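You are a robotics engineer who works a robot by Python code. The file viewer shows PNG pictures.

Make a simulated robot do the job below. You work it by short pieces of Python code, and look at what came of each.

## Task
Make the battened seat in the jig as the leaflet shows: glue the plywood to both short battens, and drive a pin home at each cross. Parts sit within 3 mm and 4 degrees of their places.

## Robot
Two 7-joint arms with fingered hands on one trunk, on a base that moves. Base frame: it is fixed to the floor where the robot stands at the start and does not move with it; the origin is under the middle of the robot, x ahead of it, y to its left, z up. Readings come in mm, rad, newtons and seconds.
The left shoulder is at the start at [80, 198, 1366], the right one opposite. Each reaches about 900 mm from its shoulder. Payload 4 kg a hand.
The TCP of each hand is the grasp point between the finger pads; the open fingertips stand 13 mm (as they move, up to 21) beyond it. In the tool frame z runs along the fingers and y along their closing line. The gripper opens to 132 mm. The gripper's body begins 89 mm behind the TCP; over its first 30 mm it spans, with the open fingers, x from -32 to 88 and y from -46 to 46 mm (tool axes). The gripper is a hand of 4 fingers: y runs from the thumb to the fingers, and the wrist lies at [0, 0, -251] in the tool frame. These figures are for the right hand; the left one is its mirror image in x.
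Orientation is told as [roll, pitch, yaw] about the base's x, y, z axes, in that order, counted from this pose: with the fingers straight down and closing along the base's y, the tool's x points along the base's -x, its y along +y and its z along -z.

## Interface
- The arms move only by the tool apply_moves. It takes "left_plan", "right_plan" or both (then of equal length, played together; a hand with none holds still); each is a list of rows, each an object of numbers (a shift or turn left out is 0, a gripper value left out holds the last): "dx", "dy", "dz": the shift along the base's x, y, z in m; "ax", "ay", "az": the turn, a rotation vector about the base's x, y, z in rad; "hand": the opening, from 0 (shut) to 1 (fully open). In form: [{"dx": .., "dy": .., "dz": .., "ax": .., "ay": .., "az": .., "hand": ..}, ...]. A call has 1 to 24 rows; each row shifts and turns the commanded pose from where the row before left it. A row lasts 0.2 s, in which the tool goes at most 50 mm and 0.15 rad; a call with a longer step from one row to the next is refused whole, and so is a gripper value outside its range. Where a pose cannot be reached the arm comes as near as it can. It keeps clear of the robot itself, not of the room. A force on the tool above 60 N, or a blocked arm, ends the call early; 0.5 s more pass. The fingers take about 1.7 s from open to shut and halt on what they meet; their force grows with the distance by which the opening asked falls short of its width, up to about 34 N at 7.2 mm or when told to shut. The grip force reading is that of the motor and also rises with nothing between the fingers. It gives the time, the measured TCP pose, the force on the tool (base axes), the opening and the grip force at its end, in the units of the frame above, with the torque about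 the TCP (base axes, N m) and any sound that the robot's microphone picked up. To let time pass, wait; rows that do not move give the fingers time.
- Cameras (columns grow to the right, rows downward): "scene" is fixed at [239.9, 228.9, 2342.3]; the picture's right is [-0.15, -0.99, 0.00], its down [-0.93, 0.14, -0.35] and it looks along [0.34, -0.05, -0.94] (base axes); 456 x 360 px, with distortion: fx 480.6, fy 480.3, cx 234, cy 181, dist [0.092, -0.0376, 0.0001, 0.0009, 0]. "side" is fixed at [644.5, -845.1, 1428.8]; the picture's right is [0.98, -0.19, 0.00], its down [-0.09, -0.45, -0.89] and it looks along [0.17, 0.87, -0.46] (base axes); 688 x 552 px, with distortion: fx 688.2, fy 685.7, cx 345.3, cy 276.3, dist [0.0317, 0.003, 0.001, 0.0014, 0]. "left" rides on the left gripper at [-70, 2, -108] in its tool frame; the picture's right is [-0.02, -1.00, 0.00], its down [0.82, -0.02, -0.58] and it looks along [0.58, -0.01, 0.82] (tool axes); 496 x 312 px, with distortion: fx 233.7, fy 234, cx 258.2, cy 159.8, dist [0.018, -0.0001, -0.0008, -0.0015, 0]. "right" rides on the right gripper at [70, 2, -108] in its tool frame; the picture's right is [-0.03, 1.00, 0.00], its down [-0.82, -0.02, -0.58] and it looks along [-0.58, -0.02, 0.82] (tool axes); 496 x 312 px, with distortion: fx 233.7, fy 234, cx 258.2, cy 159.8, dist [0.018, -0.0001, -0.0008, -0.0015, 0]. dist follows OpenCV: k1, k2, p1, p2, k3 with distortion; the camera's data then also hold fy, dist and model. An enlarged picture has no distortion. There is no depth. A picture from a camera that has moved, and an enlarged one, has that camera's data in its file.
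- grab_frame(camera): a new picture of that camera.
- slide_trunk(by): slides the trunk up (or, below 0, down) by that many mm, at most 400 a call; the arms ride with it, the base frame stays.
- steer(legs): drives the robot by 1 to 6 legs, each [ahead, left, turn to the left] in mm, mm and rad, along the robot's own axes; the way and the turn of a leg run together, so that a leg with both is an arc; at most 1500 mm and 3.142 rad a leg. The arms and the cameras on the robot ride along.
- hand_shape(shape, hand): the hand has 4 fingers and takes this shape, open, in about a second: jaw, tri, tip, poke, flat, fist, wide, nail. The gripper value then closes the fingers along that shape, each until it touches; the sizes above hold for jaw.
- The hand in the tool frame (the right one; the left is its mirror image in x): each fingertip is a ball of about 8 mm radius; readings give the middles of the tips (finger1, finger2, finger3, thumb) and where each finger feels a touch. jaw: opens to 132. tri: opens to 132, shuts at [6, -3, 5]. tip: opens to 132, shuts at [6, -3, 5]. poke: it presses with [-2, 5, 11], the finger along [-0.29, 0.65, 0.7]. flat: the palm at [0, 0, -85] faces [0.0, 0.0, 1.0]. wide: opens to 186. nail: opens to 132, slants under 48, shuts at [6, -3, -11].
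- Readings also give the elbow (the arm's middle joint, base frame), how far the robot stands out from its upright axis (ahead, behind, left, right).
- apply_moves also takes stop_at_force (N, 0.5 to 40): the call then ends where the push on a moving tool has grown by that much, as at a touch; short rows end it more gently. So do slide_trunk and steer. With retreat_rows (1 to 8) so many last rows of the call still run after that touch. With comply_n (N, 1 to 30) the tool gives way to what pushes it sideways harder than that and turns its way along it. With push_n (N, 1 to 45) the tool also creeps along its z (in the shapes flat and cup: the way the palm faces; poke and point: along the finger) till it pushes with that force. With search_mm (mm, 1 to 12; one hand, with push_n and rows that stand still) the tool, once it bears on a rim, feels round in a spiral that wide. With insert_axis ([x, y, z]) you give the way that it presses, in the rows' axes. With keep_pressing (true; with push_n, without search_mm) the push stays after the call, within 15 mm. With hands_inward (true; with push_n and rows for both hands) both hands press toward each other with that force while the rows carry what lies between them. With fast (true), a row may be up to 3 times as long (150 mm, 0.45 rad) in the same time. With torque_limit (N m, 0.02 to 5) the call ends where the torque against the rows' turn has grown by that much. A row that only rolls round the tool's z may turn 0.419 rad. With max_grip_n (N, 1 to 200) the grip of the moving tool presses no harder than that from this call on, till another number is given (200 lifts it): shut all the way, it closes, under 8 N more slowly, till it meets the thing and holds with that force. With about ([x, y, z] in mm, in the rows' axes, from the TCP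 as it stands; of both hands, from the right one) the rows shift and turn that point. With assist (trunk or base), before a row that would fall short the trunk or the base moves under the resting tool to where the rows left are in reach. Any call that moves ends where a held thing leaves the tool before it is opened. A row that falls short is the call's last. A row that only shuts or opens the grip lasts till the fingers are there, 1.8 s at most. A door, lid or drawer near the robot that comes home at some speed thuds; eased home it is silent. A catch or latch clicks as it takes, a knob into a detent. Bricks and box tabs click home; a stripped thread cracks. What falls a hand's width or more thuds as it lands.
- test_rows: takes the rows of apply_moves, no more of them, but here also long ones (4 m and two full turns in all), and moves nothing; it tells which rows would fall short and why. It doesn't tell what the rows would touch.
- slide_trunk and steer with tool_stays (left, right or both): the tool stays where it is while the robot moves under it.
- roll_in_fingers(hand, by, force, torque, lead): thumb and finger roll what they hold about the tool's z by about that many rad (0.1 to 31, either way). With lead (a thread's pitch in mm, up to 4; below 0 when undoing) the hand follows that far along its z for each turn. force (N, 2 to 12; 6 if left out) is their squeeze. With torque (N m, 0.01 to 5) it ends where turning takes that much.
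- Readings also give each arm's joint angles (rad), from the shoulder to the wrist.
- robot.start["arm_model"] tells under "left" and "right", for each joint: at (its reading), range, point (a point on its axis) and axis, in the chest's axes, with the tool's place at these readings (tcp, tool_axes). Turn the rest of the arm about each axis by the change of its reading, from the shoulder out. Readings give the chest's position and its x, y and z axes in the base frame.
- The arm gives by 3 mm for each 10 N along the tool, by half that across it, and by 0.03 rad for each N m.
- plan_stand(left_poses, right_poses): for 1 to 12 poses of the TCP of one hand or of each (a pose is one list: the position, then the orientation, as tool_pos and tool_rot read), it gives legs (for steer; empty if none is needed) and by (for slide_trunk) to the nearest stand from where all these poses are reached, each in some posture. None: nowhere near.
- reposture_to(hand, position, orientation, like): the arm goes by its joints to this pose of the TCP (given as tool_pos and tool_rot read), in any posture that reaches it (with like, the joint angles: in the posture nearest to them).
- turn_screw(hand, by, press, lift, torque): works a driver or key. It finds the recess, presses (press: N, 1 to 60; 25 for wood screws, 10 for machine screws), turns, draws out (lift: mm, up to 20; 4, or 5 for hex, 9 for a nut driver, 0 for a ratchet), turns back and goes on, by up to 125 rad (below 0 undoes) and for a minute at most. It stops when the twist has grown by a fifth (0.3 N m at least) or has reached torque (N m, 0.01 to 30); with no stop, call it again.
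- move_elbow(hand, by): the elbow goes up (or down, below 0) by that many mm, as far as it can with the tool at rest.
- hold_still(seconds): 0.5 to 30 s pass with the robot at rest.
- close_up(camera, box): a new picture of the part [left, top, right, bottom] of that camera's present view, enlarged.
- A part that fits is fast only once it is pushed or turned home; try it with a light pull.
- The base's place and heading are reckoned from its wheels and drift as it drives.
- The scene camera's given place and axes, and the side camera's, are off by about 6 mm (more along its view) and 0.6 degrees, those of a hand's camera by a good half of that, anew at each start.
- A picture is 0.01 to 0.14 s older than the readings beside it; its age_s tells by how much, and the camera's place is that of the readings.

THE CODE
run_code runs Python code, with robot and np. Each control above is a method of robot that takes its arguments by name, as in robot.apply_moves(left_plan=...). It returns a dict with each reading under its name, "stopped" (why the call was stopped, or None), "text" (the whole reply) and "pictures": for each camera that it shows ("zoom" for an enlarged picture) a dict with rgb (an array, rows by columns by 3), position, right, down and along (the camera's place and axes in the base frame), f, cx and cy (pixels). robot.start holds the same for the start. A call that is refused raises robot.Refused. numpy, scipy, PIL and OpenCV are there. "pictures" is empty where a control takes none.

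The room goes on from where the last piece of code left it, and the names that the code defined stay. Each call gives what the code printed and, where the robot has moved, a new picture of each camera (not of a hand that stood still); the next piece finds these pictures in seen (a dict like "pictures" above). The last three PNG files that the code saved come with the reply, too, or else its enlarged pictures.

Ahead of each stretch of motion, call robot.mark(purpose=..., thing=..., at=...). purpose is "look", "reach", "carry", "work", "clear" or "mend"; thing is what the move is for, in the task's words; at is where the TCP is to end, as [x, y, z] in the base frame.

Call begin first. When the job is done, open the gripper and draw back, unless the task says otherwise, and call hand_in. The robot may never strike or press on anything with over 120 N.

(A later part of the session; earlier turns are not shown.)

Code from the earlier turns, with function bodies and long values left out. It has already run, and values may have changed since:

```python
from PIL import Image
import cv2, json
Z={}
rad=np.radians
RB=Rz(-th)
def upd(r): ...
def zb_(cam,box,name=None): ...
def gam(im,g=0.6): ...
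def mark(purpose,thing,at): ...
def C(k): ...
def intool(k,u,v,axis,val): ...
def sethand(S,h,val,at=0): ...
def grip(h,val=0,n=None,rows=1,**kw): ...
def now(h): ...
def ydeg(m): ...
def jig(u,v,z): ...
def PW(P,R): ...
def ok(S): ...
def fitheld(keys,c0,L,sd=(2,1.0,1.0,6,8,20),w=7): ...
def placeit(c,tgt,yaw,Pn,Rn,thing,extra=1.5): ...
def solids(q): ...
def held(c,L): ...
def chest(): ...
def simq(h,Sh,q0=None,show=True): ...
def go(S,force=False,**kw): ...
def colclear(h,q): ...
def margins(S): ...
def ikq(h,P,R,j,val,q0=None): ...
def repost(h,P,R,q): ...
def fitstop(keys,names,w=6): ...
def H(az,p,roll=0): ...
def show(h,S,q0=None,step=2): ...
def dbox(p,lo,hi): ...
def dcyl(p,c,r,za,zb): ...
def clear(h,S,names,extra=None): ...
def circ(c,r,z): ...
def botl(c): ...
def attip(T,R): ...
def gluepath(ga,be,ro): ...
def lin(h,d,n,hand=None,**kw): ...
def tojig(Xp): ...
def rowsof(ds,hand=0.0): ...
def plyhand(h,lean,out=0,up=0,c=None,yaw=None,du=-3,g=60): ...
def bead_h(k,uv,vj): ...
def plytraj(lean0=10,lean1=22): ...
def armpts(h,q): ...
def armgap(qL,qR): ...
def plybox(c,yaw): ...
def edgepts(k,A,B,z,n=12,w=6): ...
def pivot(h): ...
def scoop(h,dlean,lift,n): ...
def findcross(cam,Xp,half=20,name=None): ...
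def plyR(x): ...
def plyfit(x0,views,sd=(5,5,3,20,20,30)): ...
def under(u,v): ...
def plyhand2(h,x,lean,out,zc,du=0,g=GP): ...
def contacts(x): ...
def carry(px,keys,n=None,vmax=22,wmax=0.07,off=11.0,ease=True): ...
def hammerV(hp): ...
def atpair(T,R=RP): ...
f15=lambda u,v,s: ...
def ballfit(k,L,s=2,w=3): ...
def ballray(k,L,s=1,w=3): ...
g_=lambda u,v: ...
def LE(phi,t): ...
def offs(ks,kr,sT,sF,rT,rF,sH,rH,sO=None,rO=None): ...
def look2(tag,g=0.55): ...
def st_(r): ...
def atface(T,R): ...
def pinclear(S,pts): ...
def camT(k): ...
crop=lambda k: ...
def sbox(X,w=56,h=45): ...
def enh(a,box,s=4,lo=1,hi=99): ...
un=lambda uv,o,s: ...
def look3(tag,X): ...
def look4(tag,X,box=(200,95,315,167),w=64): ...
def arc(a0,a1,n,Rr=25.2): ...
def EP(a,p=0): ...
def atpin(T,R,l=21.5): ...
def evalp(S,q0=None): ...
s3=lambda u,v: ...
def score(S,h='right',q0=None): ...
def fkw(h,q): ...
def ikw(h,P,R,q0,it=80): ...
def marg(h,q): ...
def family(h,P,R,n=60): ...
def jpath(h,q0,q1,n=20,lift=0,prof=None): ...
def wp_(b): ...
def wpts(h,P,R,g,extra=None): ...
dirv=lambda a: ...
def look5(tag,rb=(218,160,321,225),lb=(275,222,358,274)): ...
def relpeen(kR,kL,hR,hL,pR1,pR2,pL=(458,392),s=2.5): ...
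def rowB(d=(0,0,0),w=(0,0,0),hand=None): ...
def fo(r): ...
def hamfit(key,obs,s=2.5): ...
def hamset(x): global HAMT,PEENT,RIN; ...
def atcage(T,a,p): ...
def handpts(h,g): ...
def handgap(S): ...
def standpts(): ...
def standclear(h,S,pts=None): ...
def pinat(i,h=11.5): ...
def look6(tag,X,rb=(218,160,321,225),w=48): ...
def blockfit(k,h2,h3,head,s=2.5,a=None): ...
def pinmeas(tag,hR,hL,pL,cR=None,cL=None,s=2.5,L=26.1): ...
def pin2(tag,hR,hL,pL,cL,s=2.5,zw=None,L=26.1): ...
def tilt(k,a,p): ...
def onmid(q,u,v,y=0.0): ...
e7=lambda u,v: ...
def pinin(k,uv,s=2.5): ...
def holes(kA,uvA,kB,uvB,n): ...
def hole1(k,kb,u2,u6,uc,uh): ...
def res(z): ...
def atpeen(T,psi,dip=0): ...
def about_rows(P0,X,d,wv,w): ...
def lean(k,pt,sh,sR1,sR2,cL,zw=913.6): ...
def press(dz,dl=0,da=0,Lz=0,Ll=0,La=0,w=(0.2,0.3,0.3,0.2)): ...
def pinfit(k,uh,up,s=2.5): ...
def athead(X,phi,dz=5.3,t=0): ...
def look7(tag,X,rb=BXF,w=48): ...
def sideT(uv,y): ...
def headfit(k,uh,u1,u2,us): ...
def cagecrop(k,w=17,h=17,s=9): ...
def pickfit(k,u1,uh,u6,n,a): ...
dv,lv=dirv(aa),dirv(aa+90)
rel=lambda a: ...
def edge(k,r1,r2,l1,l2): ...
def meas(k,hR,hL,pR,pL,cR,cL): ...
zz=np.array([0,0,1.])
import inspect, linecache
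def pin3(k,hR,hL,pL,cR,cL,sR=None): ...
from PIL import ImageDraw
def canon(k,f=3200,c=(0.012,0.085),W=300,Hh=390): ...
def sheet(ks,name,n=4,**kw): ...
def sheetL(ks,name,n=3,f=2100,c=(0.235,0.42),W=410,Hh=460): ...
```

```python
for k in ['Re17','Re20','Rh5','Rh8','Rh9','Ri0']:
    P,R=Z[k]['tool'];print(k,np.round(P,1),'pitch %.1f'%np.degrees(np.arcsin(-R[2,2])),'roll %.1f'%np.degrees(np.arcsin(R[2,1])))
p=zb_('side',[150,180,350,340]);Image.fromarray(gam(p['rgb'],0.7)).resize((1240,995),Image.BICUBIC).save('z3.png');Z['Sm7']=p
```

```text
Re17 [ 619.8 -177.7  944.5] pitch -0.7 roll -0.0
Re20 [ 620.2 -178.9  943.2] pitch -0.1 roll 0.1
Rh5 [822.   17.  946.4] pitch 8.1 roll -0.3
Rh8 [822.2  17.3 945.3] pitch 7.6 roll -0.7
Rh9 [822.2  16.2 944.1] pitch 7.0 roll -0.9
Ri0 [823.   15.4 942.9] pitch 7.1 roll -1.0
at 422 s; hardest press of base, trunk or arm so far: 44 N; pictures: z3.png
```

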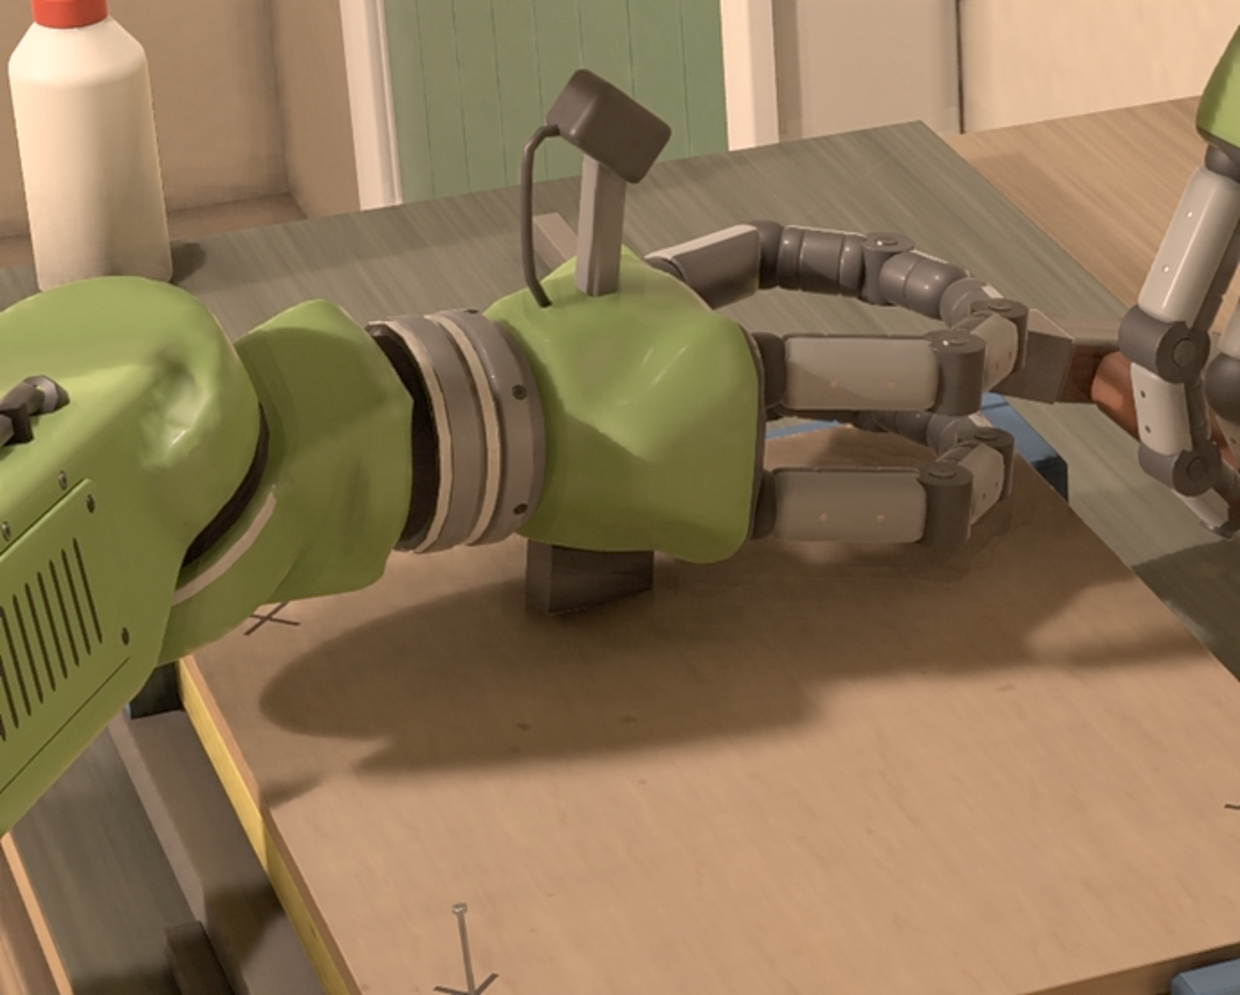

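```python
r=upd(robot.apply_moves(right_plan=[rowB()]*2,max_grip_n=5.3));fo(r);st_(r)
PLn,RLn=C('Lm7')['toolf'];pe=PLn+RLn@PEENT;PRn,RRn=C('Rm7')['toolf']
hd=np.array([817.6,16.3,941.3])
print('unloaded peen',np.round(pe,1),'head',hd)
w=[0.12,0.22,0.26,0.22,0.13,0.05]
L=about_rows(PLn,pe,-1.2*dv+7.5*zz,lv*rad(-8),w)
Rr=about_rows(PRn,hd,-0.8*zz,lv*rad(-2),w)
t=robot.test_rows(left_plan=L,right_plan=Rr)['text'];print(t[:150])
mark('work','start the pin at the far left cross',PRn-2*zz)
r=upd(robot.apply_moves(left_plan=L+[rowB()]*3,right_plan=Rr+[rowB()]*3));fo(r);st_(r)
look5('m8',(215,150,317,214),(268,214,364,274))
```

```text
left Fmean [0.52 0.62 3.51] F [ 0.2 -0.6  3.6] T.dv 0.53 T.lv 0.27
right Fmean [-0.36  0.22 -6.3 ] F [-0.4  0.5 -5.7] T.dv 0.01 T.lv -0.05
422.3 None []
422.3 gap 0.1 grip 5.0 [[17.1, 4.4, -10.0], [-17.7, 4.4, -11.3], [-18.7, -6.3, -11.4], [18.7, -5.4, -11.3]] [None, None, [-15.4, -0.6, -4.7], None]
unloaded peen [815.   16.  931.2] head [817.6  16.3 941.3]
every row is in reach
left fingertips at the last pose, as now bent (base frame): [[891.0, 118.0, 942.0], [877.0, 151.0, 941.0], [847.0, 139.0, 945.0]
left Fmean [ 0.71 -0.26 -0.47] F [-0.1  0.3 -0.2] T.dv 0.09 T.lv 0.10
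right Fmean [-0.82  0.35 -2.07] F [-1.3  0.4 -2.1] T.dv 0.03 T.lv -0.00
424.3 None []
424.3 gap 0.1 grip 4.8 [[17.1, 4.4, -10.0], [-17.7, 4.4, -11.3], [-18.7, -6.3, -11.4], [18.7, -5.4, -11.3]] None
R [822.51  17.51 949.01] L [874.16 -84.44 947.4 ]
at 424 s; hardest press of base, trunk or arm so far: 44 N; pictures: scene, left, side, z2.png, z3.png
```

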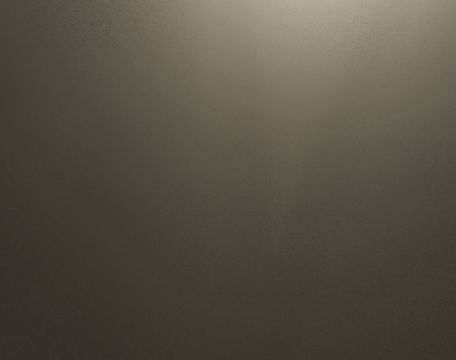

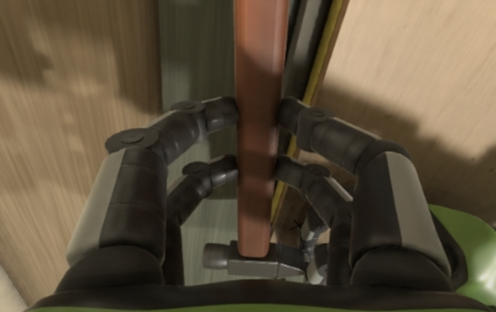

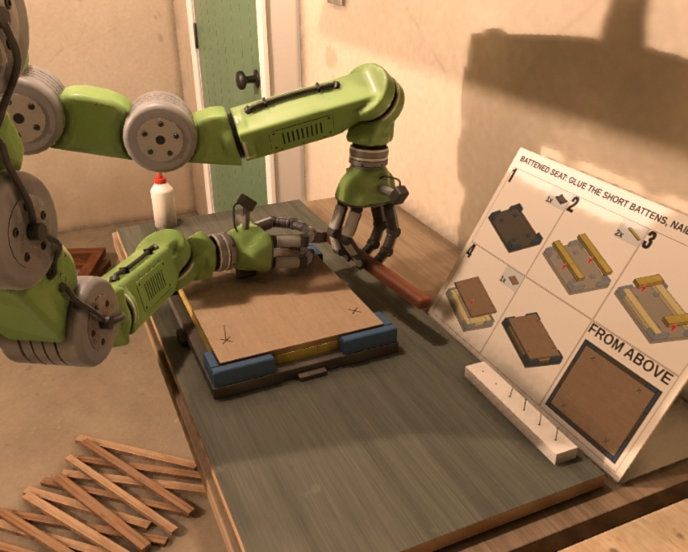

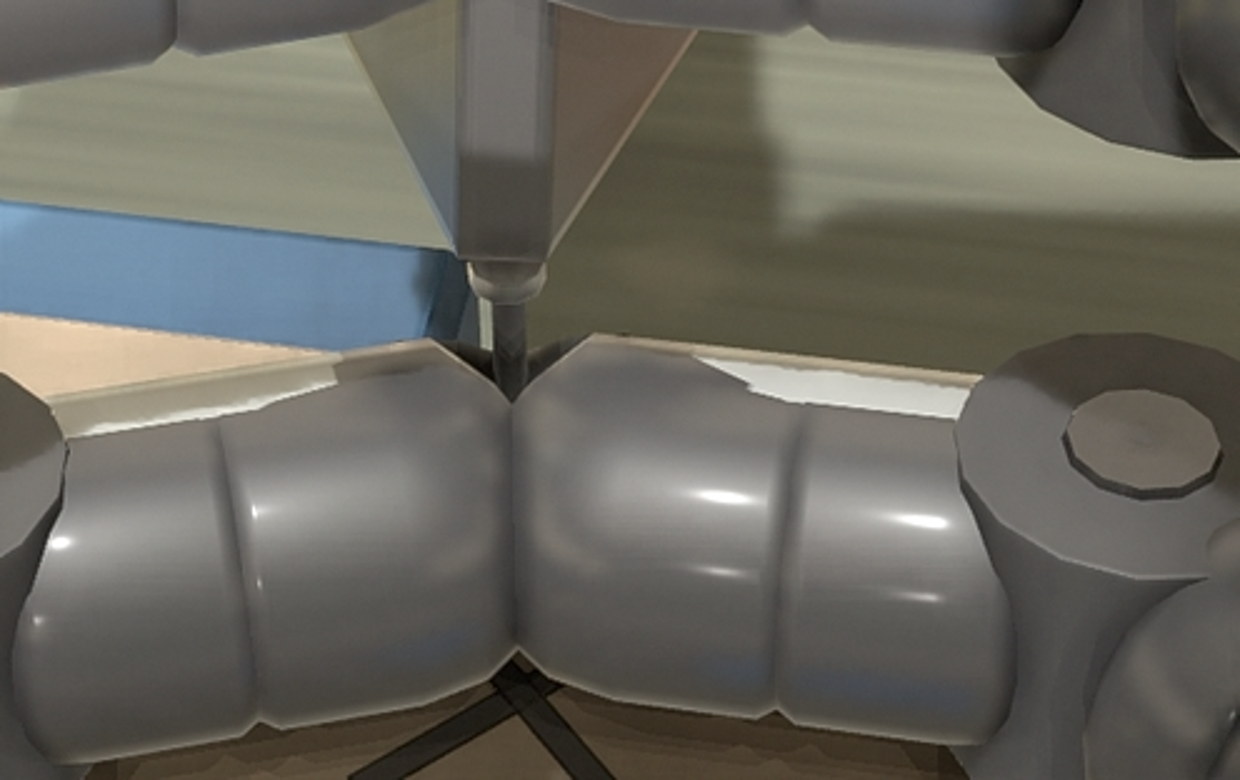

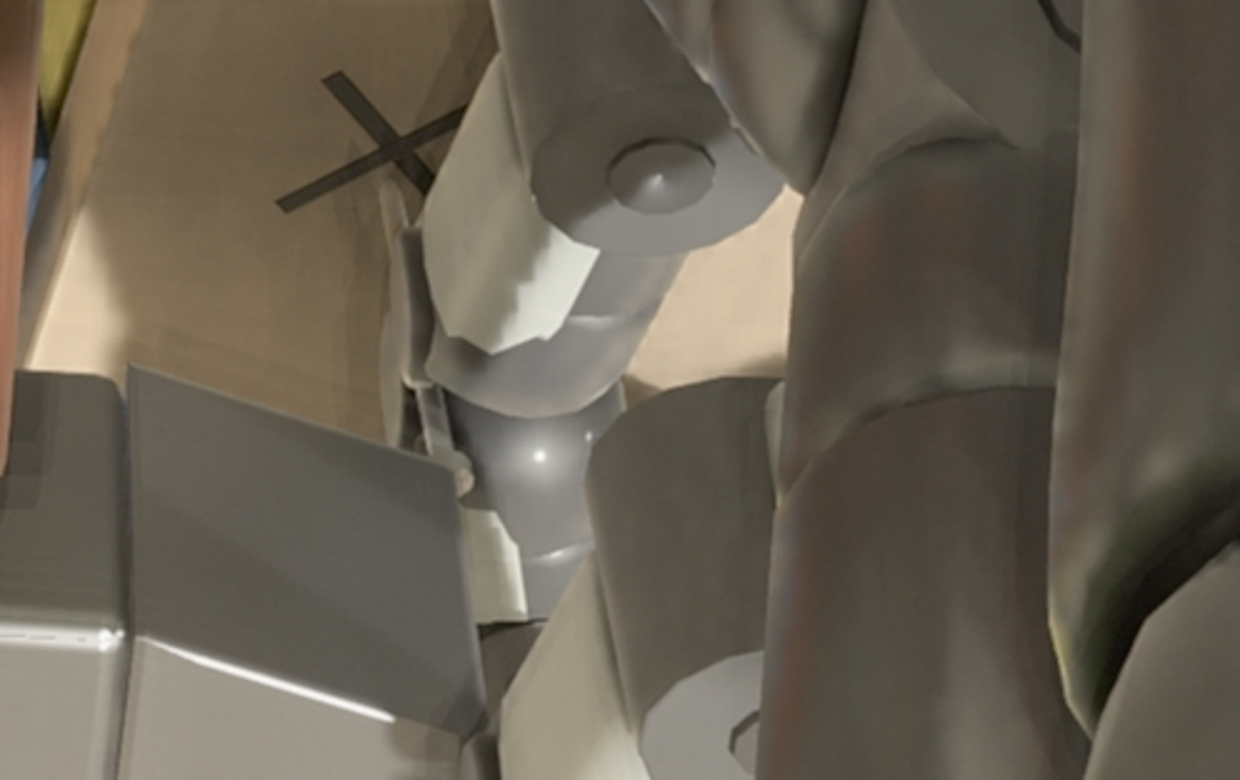

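```python
pin3('m8',(507,262),(452,474),(390,176),(518,683),(396,148),(512,398))
lean('m8',(390,176),(441,446),(508,305),(512,398),(396,148))
edge('m8',(503,260),(508,20),(454,470),(486,715))
print(tilt('Rm8',10,8))
x=hamfit('Lm8',{'eb':(454,470),'bb':(130,363),'bt':(137,638)})
Z['Lp']=zb_('left',[286,220,346,290]);Image.fromarray(gam(Z['Lp']['rgb'],0.65)).resize((Z['Lp']['rgb'].shape[1]*3,Z['Lp']['rgb'].shape[0]*3),Image.BICUBIC).save('z1.png');print(Z['Lp']['rgb'].shape)
```

```text
errs [1.2, 1.2] [1.3, 1.3] cross [814.4  15.9 913.3] head-balls [ 7.35 -0.28  8.58] head-cross [ 2.43 -0.12 27.59]
 by length: point-cross [ 0.12 -0.37  1.59] head-point [ 2.3   0.25 26.  ]
 by shank: point-cross [-0.13  0.51  0.85] head-point [ 2.56 -0.63 26.74]
m8 lean along 4.3 left 0.3 deg | along if no side lean 4.3 point-cross [0.15 3.01]
m8 edge top leans along 7.9 left -2.6 deg
[-0.07 -1.79  0.02]
in-grip rot deg [1.3 5.4 1.1] t [ 0.  -0.2 -0. ] res 0.2
world tilt vs hanging ref (about dv, lv, z) deg [  2.    9.4 -19.5]
(312, 496, 3)
at 424 s; hardest press of base, trunk or arm so far: 44 N; pictures: z1.png
```

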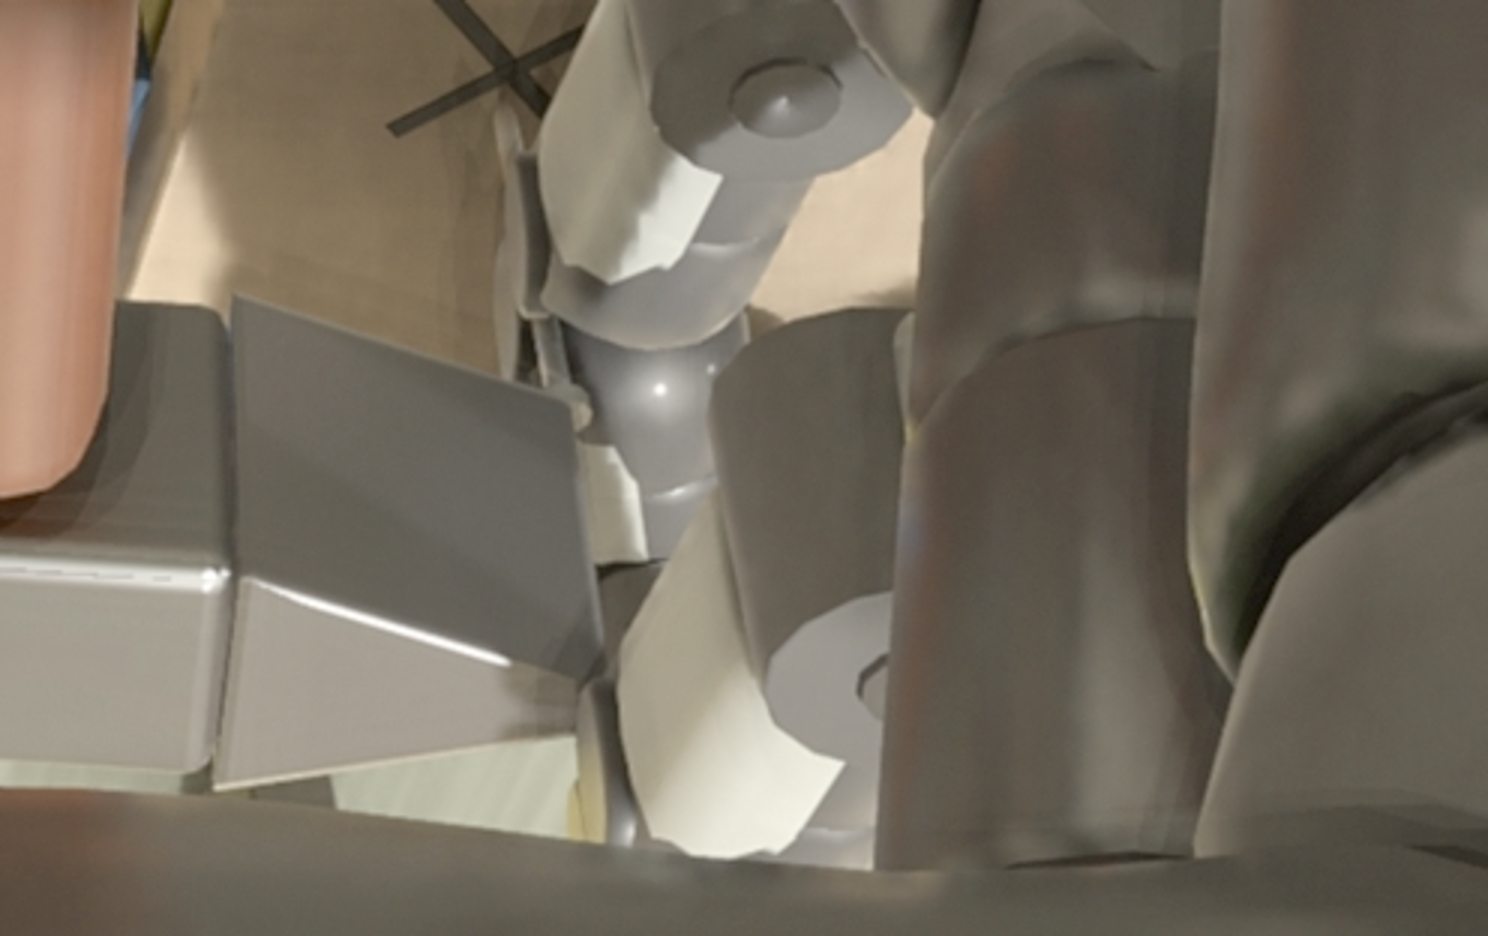

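```python
PLn,RLn=C('Lm8')['toolf'];pe=PLn+RLn@PEENT
L=[rowB(1.3*zz),rowB(1.2*zz-0.3*dv)]+about_rows(PLn,pe,-3.0*dv+0.4*zz,lv*rad(-2.0),[0.3,0.35,0.25,0.1])
r=upd(robot.apply_moves(left_plan=L+[rowB()]*3));fo(r);st_(r)
look5('m9',(215,150,317,214),(268,214,364,274))
```

```text
left Fmean [ 1.24  0.1  -0.57] F [ 0.4  0.1 -0.4] T.dv 0.06 T.lv 0.08
right Fmean [-1.36 -0.54 -2.11] F [-1.1 -0.2 -1. ] T.dv -0.02 T.lv -0.01
426.1 None []
426.1 gap 0.1 grip 5.4 [[17.1, 4.4, -10.0], [-17.7, 4.4, -11.3], [-18.7, -6.3, -11.4], [18.7, -5.4, -11.3]] None
R [821.72  17.17 950.6 ] L [870.24 -83.62 952.07]
at 426 s; hardest press of base, trunk or arm so far: 44 N; pictures: scene, left, side, z2.png, z3.png
```

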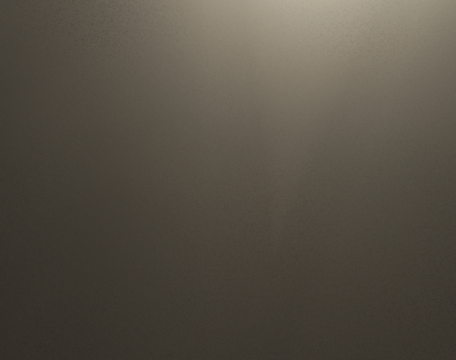

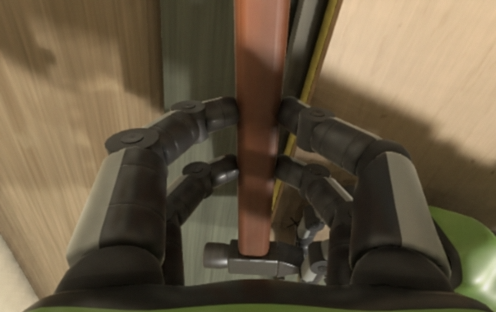

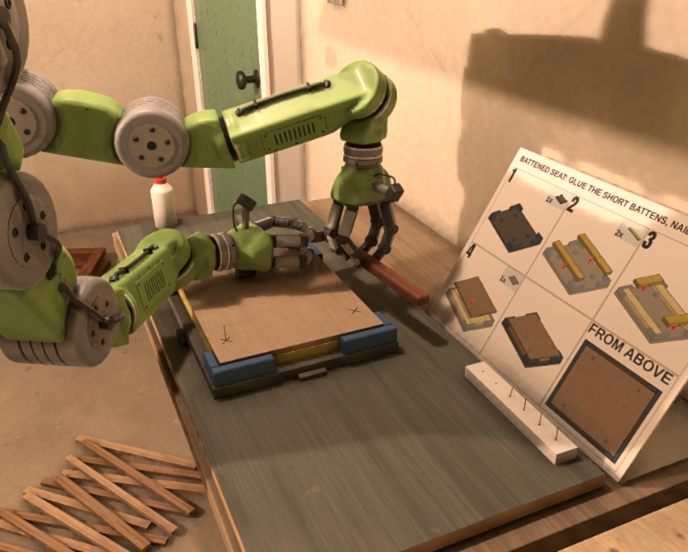

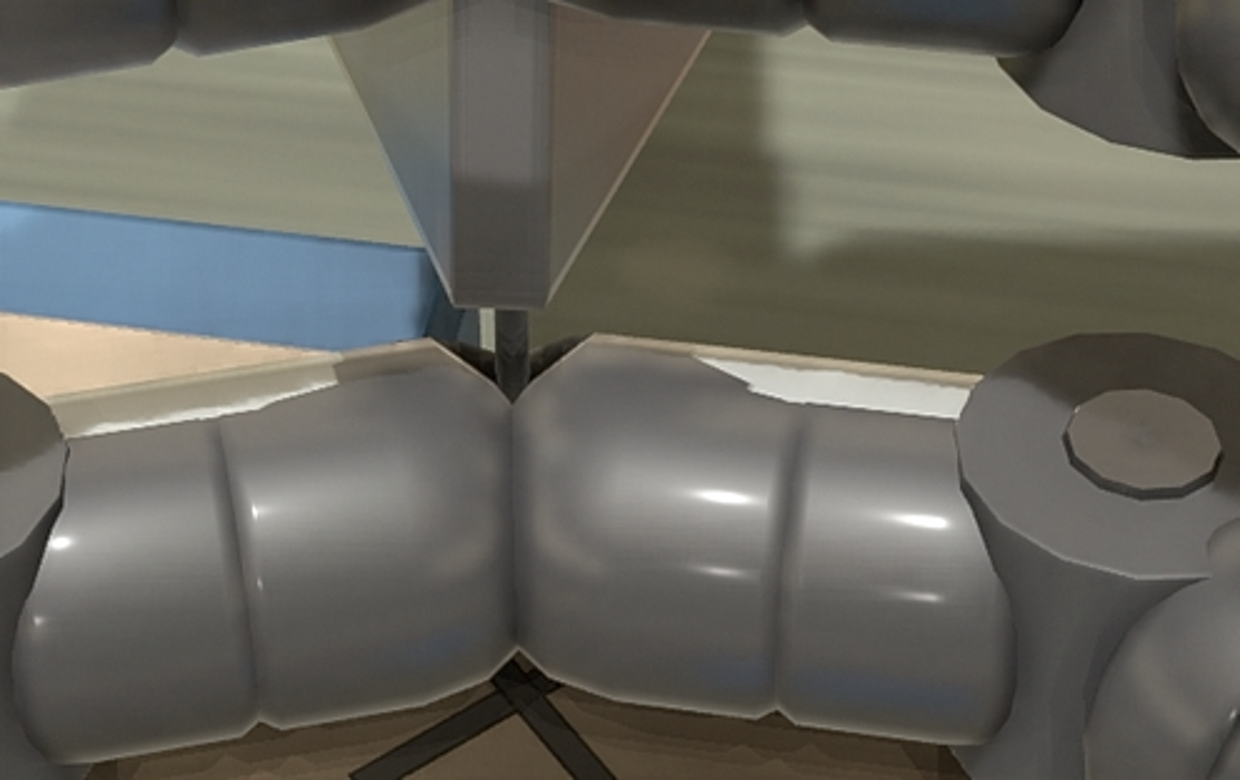

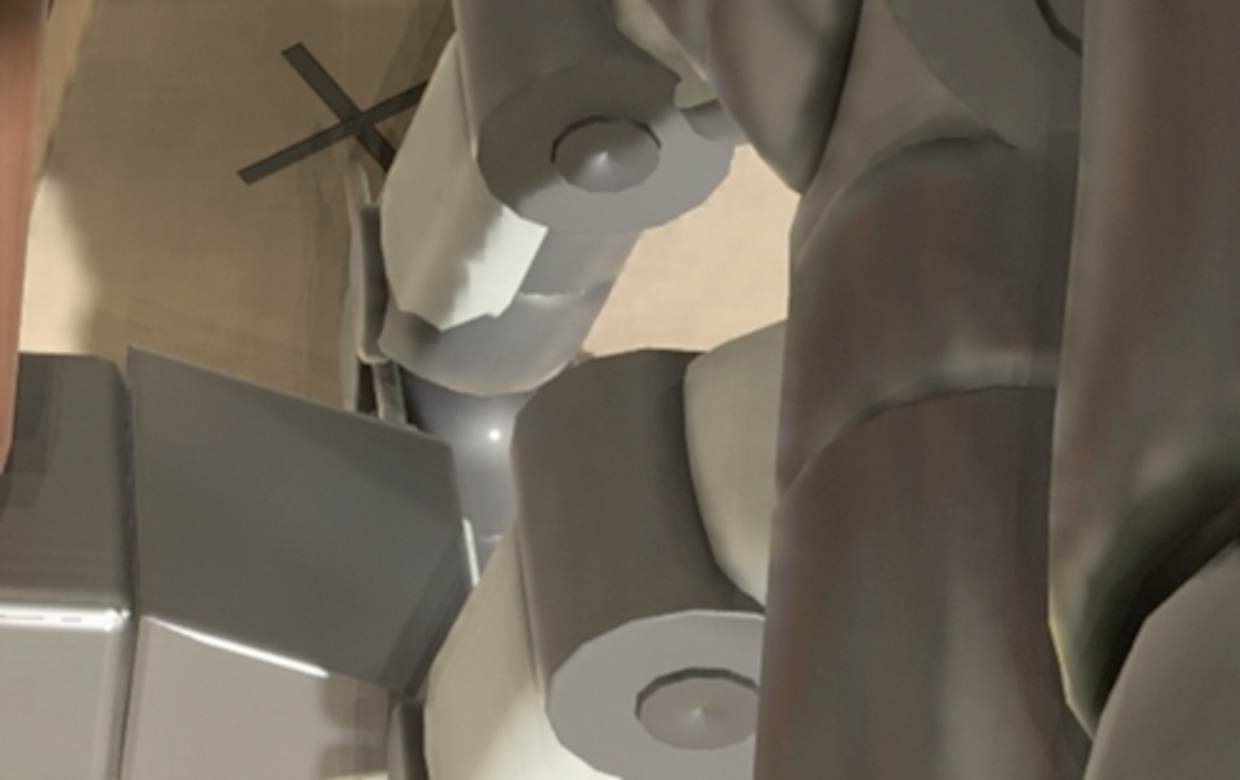

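```python
Z['Lp']=zb_('left',[286,220,326,252]);im=Z['Lp']['rgb'];Image.fromarray(gam(im,0.65)).resize((1240,780),Image.BICUBIC).save('z1.png');print(im.shape,Z['Lp']['f'],Z['Lp']['cx'],Z['Lp']['cy'])
lean('m9',(358,153),(394,418),(511,312),(513,398),(362,121))
edge('m9',(500,305),(503,20),(448,446),(470,590))
print(tilt('Rm9',10,8))
```

```text
(312, 496, 3) 2287.7 -219.5 -588.3
m9 lean along 4.1 left -0.5 deg | along if no side lean 4.0 point-cross [-0.01  3.46]
m9 edge top leans along 4.4 left -2.1 deg
[-0.1  -1.83 -0.06]
at 426 s; hardest press of base, trunk or arm so far: 44 N; pictures: z1.png
```

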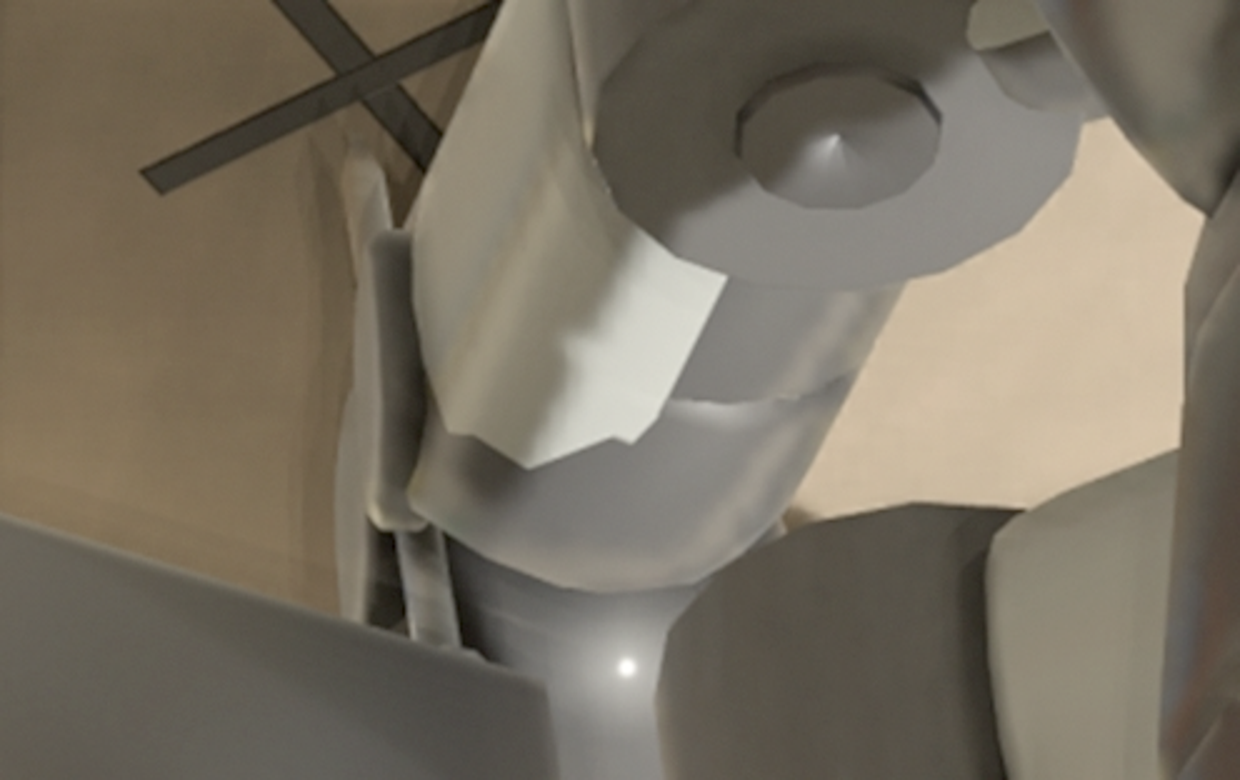

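```python
import re
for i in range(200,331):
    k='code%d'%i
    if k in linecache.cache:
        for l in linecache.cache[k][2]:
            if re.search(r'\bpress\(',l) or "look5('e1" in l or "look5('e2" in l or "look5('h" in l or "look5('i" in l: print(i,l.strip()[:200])
sheet(['Rh5','Rh6','Rh7','Rh8','Rh9','Ri0','Ri1','Rm9'],'z1.png',c=(-0.006,0.05))
sheet(['Lh5','Lh6','Lh7','Lh8','Lh9','Li0'],'z2.png',n=3,f=2600,c=(0.19,0.33),W=410,Hh=460)
```

```text
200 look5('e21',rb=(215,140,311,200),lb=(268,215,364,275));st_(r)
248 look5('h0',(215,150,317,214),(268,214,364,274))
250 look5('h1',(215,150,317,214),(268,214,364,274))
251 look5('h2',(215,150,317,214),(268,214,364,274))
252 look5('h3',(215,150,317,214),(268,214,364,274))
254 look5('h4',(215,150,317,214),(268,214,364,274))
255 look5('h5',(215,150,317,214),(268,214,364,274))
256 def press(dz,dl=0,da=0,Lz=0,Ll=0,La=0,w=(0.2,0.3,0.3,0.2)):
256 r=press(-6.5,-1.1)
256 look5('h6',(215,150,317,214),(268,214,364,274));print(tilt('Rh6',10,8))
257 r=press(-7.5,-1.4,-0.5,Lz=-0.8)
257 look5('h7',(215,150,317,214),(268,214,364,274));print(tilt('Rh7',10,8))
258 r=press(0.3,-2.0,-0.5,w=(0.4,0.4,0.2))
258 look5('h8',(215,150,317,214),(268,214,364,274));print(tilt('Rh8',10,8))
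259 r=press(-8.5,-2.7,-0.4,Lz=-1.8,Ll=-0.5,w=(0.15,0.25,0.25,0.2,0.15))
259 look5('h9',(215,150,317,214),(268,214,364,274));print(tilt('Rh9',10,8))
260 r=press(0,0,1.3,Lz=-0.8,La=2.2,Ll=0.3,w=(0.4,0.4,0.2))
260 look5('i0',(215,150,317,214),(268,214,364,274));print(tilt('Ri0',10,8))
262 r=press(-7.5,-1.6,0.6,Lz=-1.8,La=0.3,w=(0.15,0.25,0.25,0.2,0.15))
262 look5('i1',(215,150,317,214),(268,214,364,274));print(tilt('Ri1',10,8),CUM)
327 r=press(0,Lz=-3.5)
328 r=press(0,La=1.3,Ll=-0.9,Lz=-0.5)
at 426 s; hardest press of base, trunk or arm so far: 44 N; pictures: z1.png, z2.png
```

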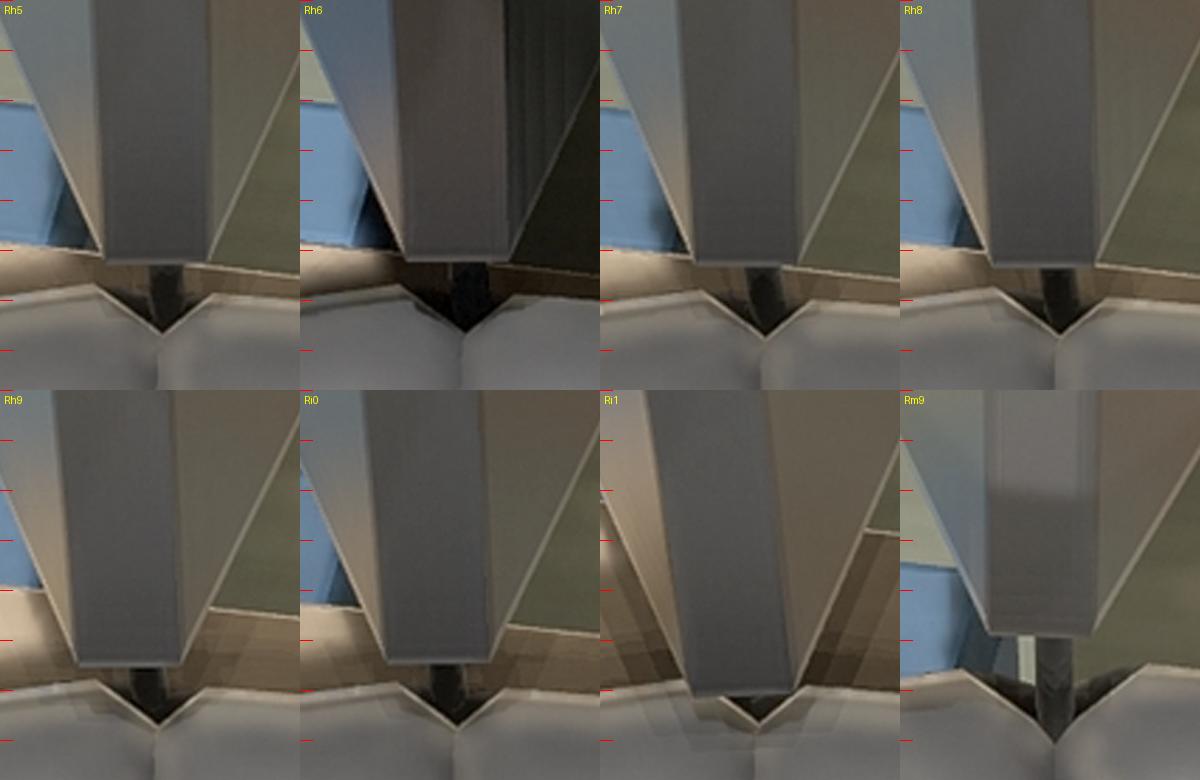

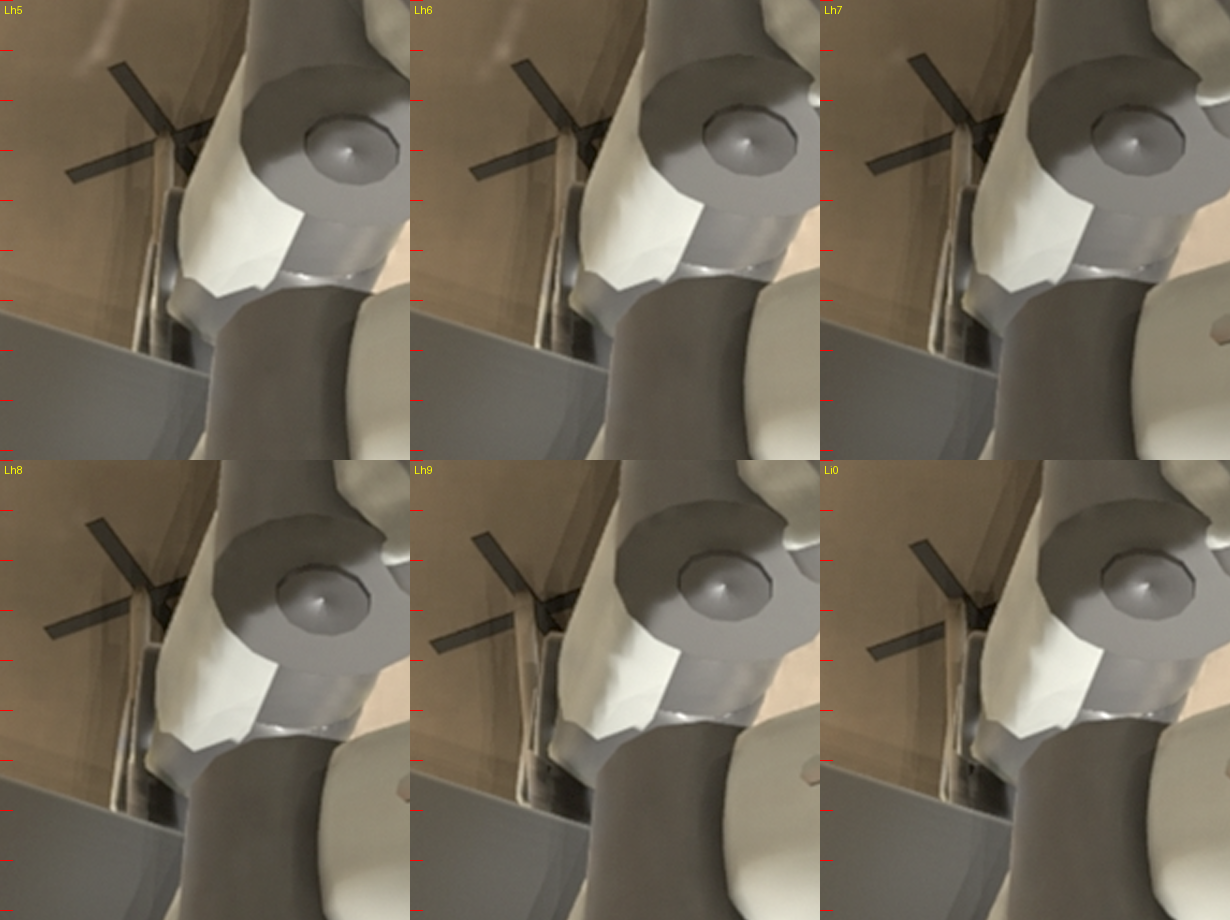

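```python
CUM={'R':np.zeros(3),'L':np.zeros(3)}
def net(r):
    s=RB@(np.array(r['left_mean force'])+np.array(r['right_mean force']))+np.array([0,0,2.65])
    print('NET on pin: along %.2f left %.2f up %.1f  (%.1f%%, %.1f%%)'%(s@dv,s@lv,s[2],100*(s@dv)/max(s[2],1),100*(s@lv)/max(s[2],1)));return s
r=press(-6.0,-0.6,0.0,Lz=-1.5,La=0.3,w=(0.2,0.22,0.22,0.2,0.16));net(r)
look5('n0',(215,150,317,214),(268,214,364,274));print(tilt('Rn0',10,6))
```

```text
left Fmean [ 0.87  0.48 -1.42] F [ 0.3 -0.3 -1.2] T.dv -0.03 T.lv 0.07
right Fmean [-1.21 -0.78  5.33] F [-1.1 -1.3  6.2] T.dv 0.01 T.lv 0.05
427.8 None []
427.8 gap 0.1 grip 4.9 [[17.1, 4.4, -10.0], [-17.7, 4.4, -11.3], [-18.7, -6.3, -11.4], [18.7, -5.4, -11.3]] None
NET on pin: along -0.39 left -0.23 up 6.6  (-5.9%, -3.6%)
R [823.1   16.65 946.76] L [871.11 -84.85 950.51]
[-0.05  0.04 -0.05]
at 428 s; hardest press of base, trunk or arm so far: 44 N; pictures: scene, right, side, z2.png, z3.png
```

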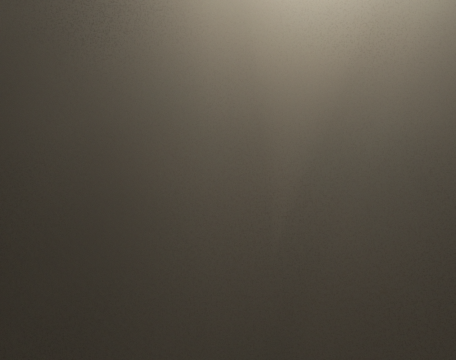

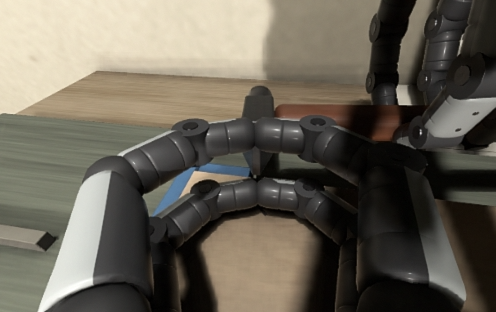

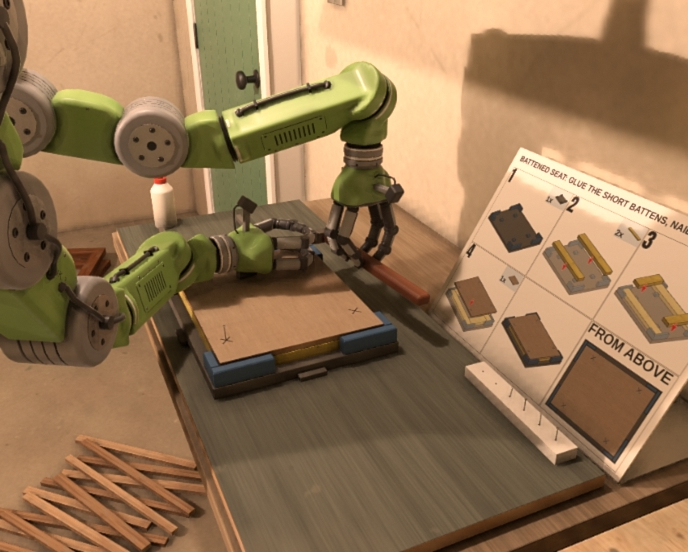

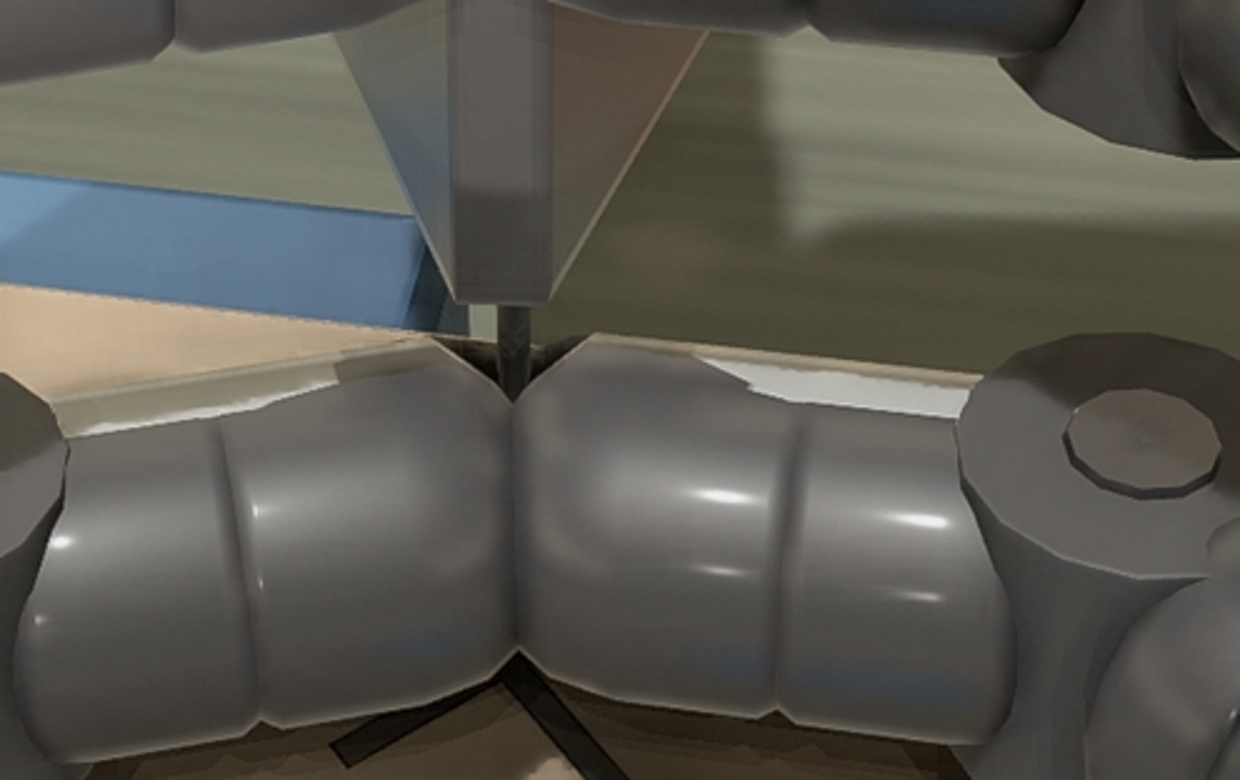

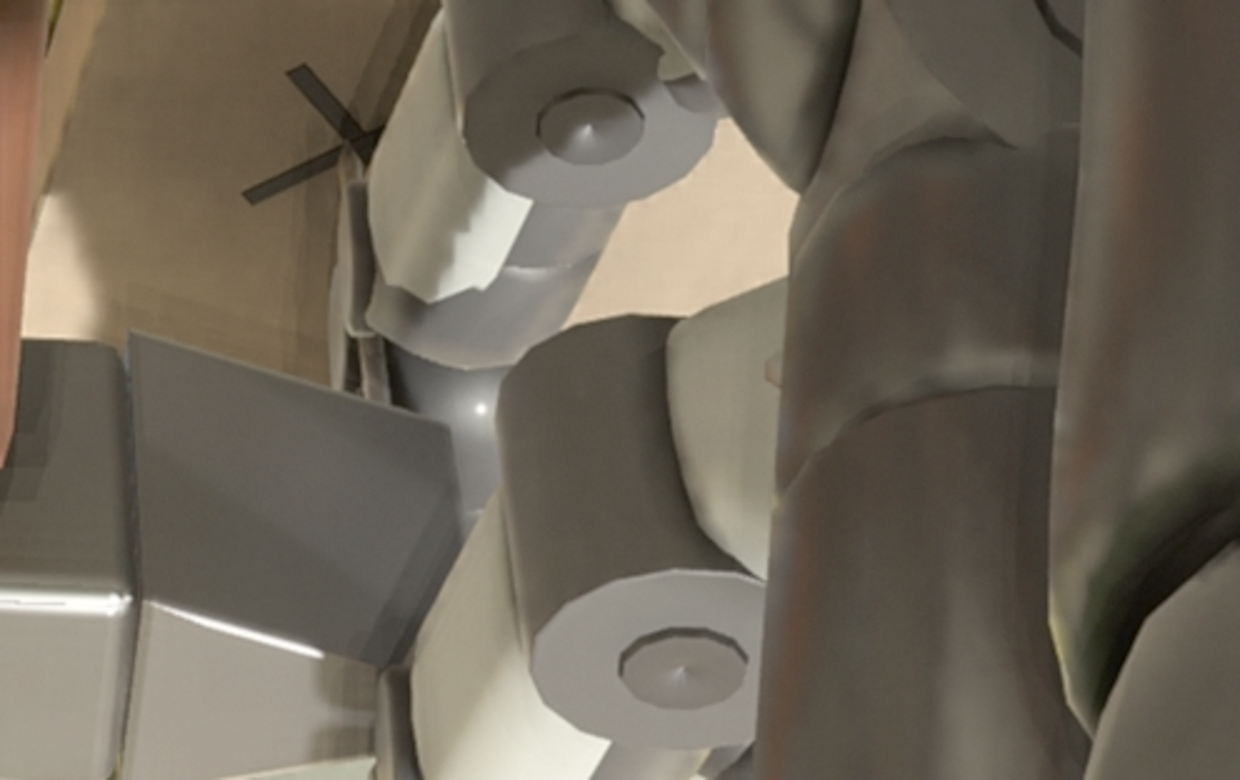

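```python
lean('n0',(348,142),(378,398),(513,310),(514,398),(354,143))
r=press(-6.5,-1.5,0.0,Lz=-0.3);net(r)
look5('n1',(215,150,317,214),(268,214,364,274));print(tilt('Rn1',10,6))
```

```text
n0 lean along 4.8 left -1.0 deg | along if no side lean 4.6 point-cross [ 0.45 -0.13]
left Fmean [ 1.62 -0.32 -0.93] F [ 2.2  0.6 -0.8] T.dv -0.01 T.lv 0.06
right Fmean [-1.26  0.3  14.6 ] F [-1.  -0.2 15.4] T.dv 0.02 T.lv 0.10
429.3 None []
429.3 gap 0.1 grip 5.1 [[17.1, 4.4, -10.0], [-17.7, 4.4, -11.3], [-18.7, -6.3, -11.4], [18.7, -5.4, -11.3]] [[16.7, 0.5, -7.5], [-20.4, 0.3, -4.1], None, [17.6, -1.2, -7.6]]
NET on pin: along 0.35 left -0.08 up 16.3  (2.1%, -0.5%)
R [823.42  17.02 946.58] L [869.83 -85.26 950.67]
[ 0.3  -0.49  0.15]
at 429 s; hardest press of base, trunk or arm so far: 44 N; pictures: scene, right, side, z2.png, z3.png
```

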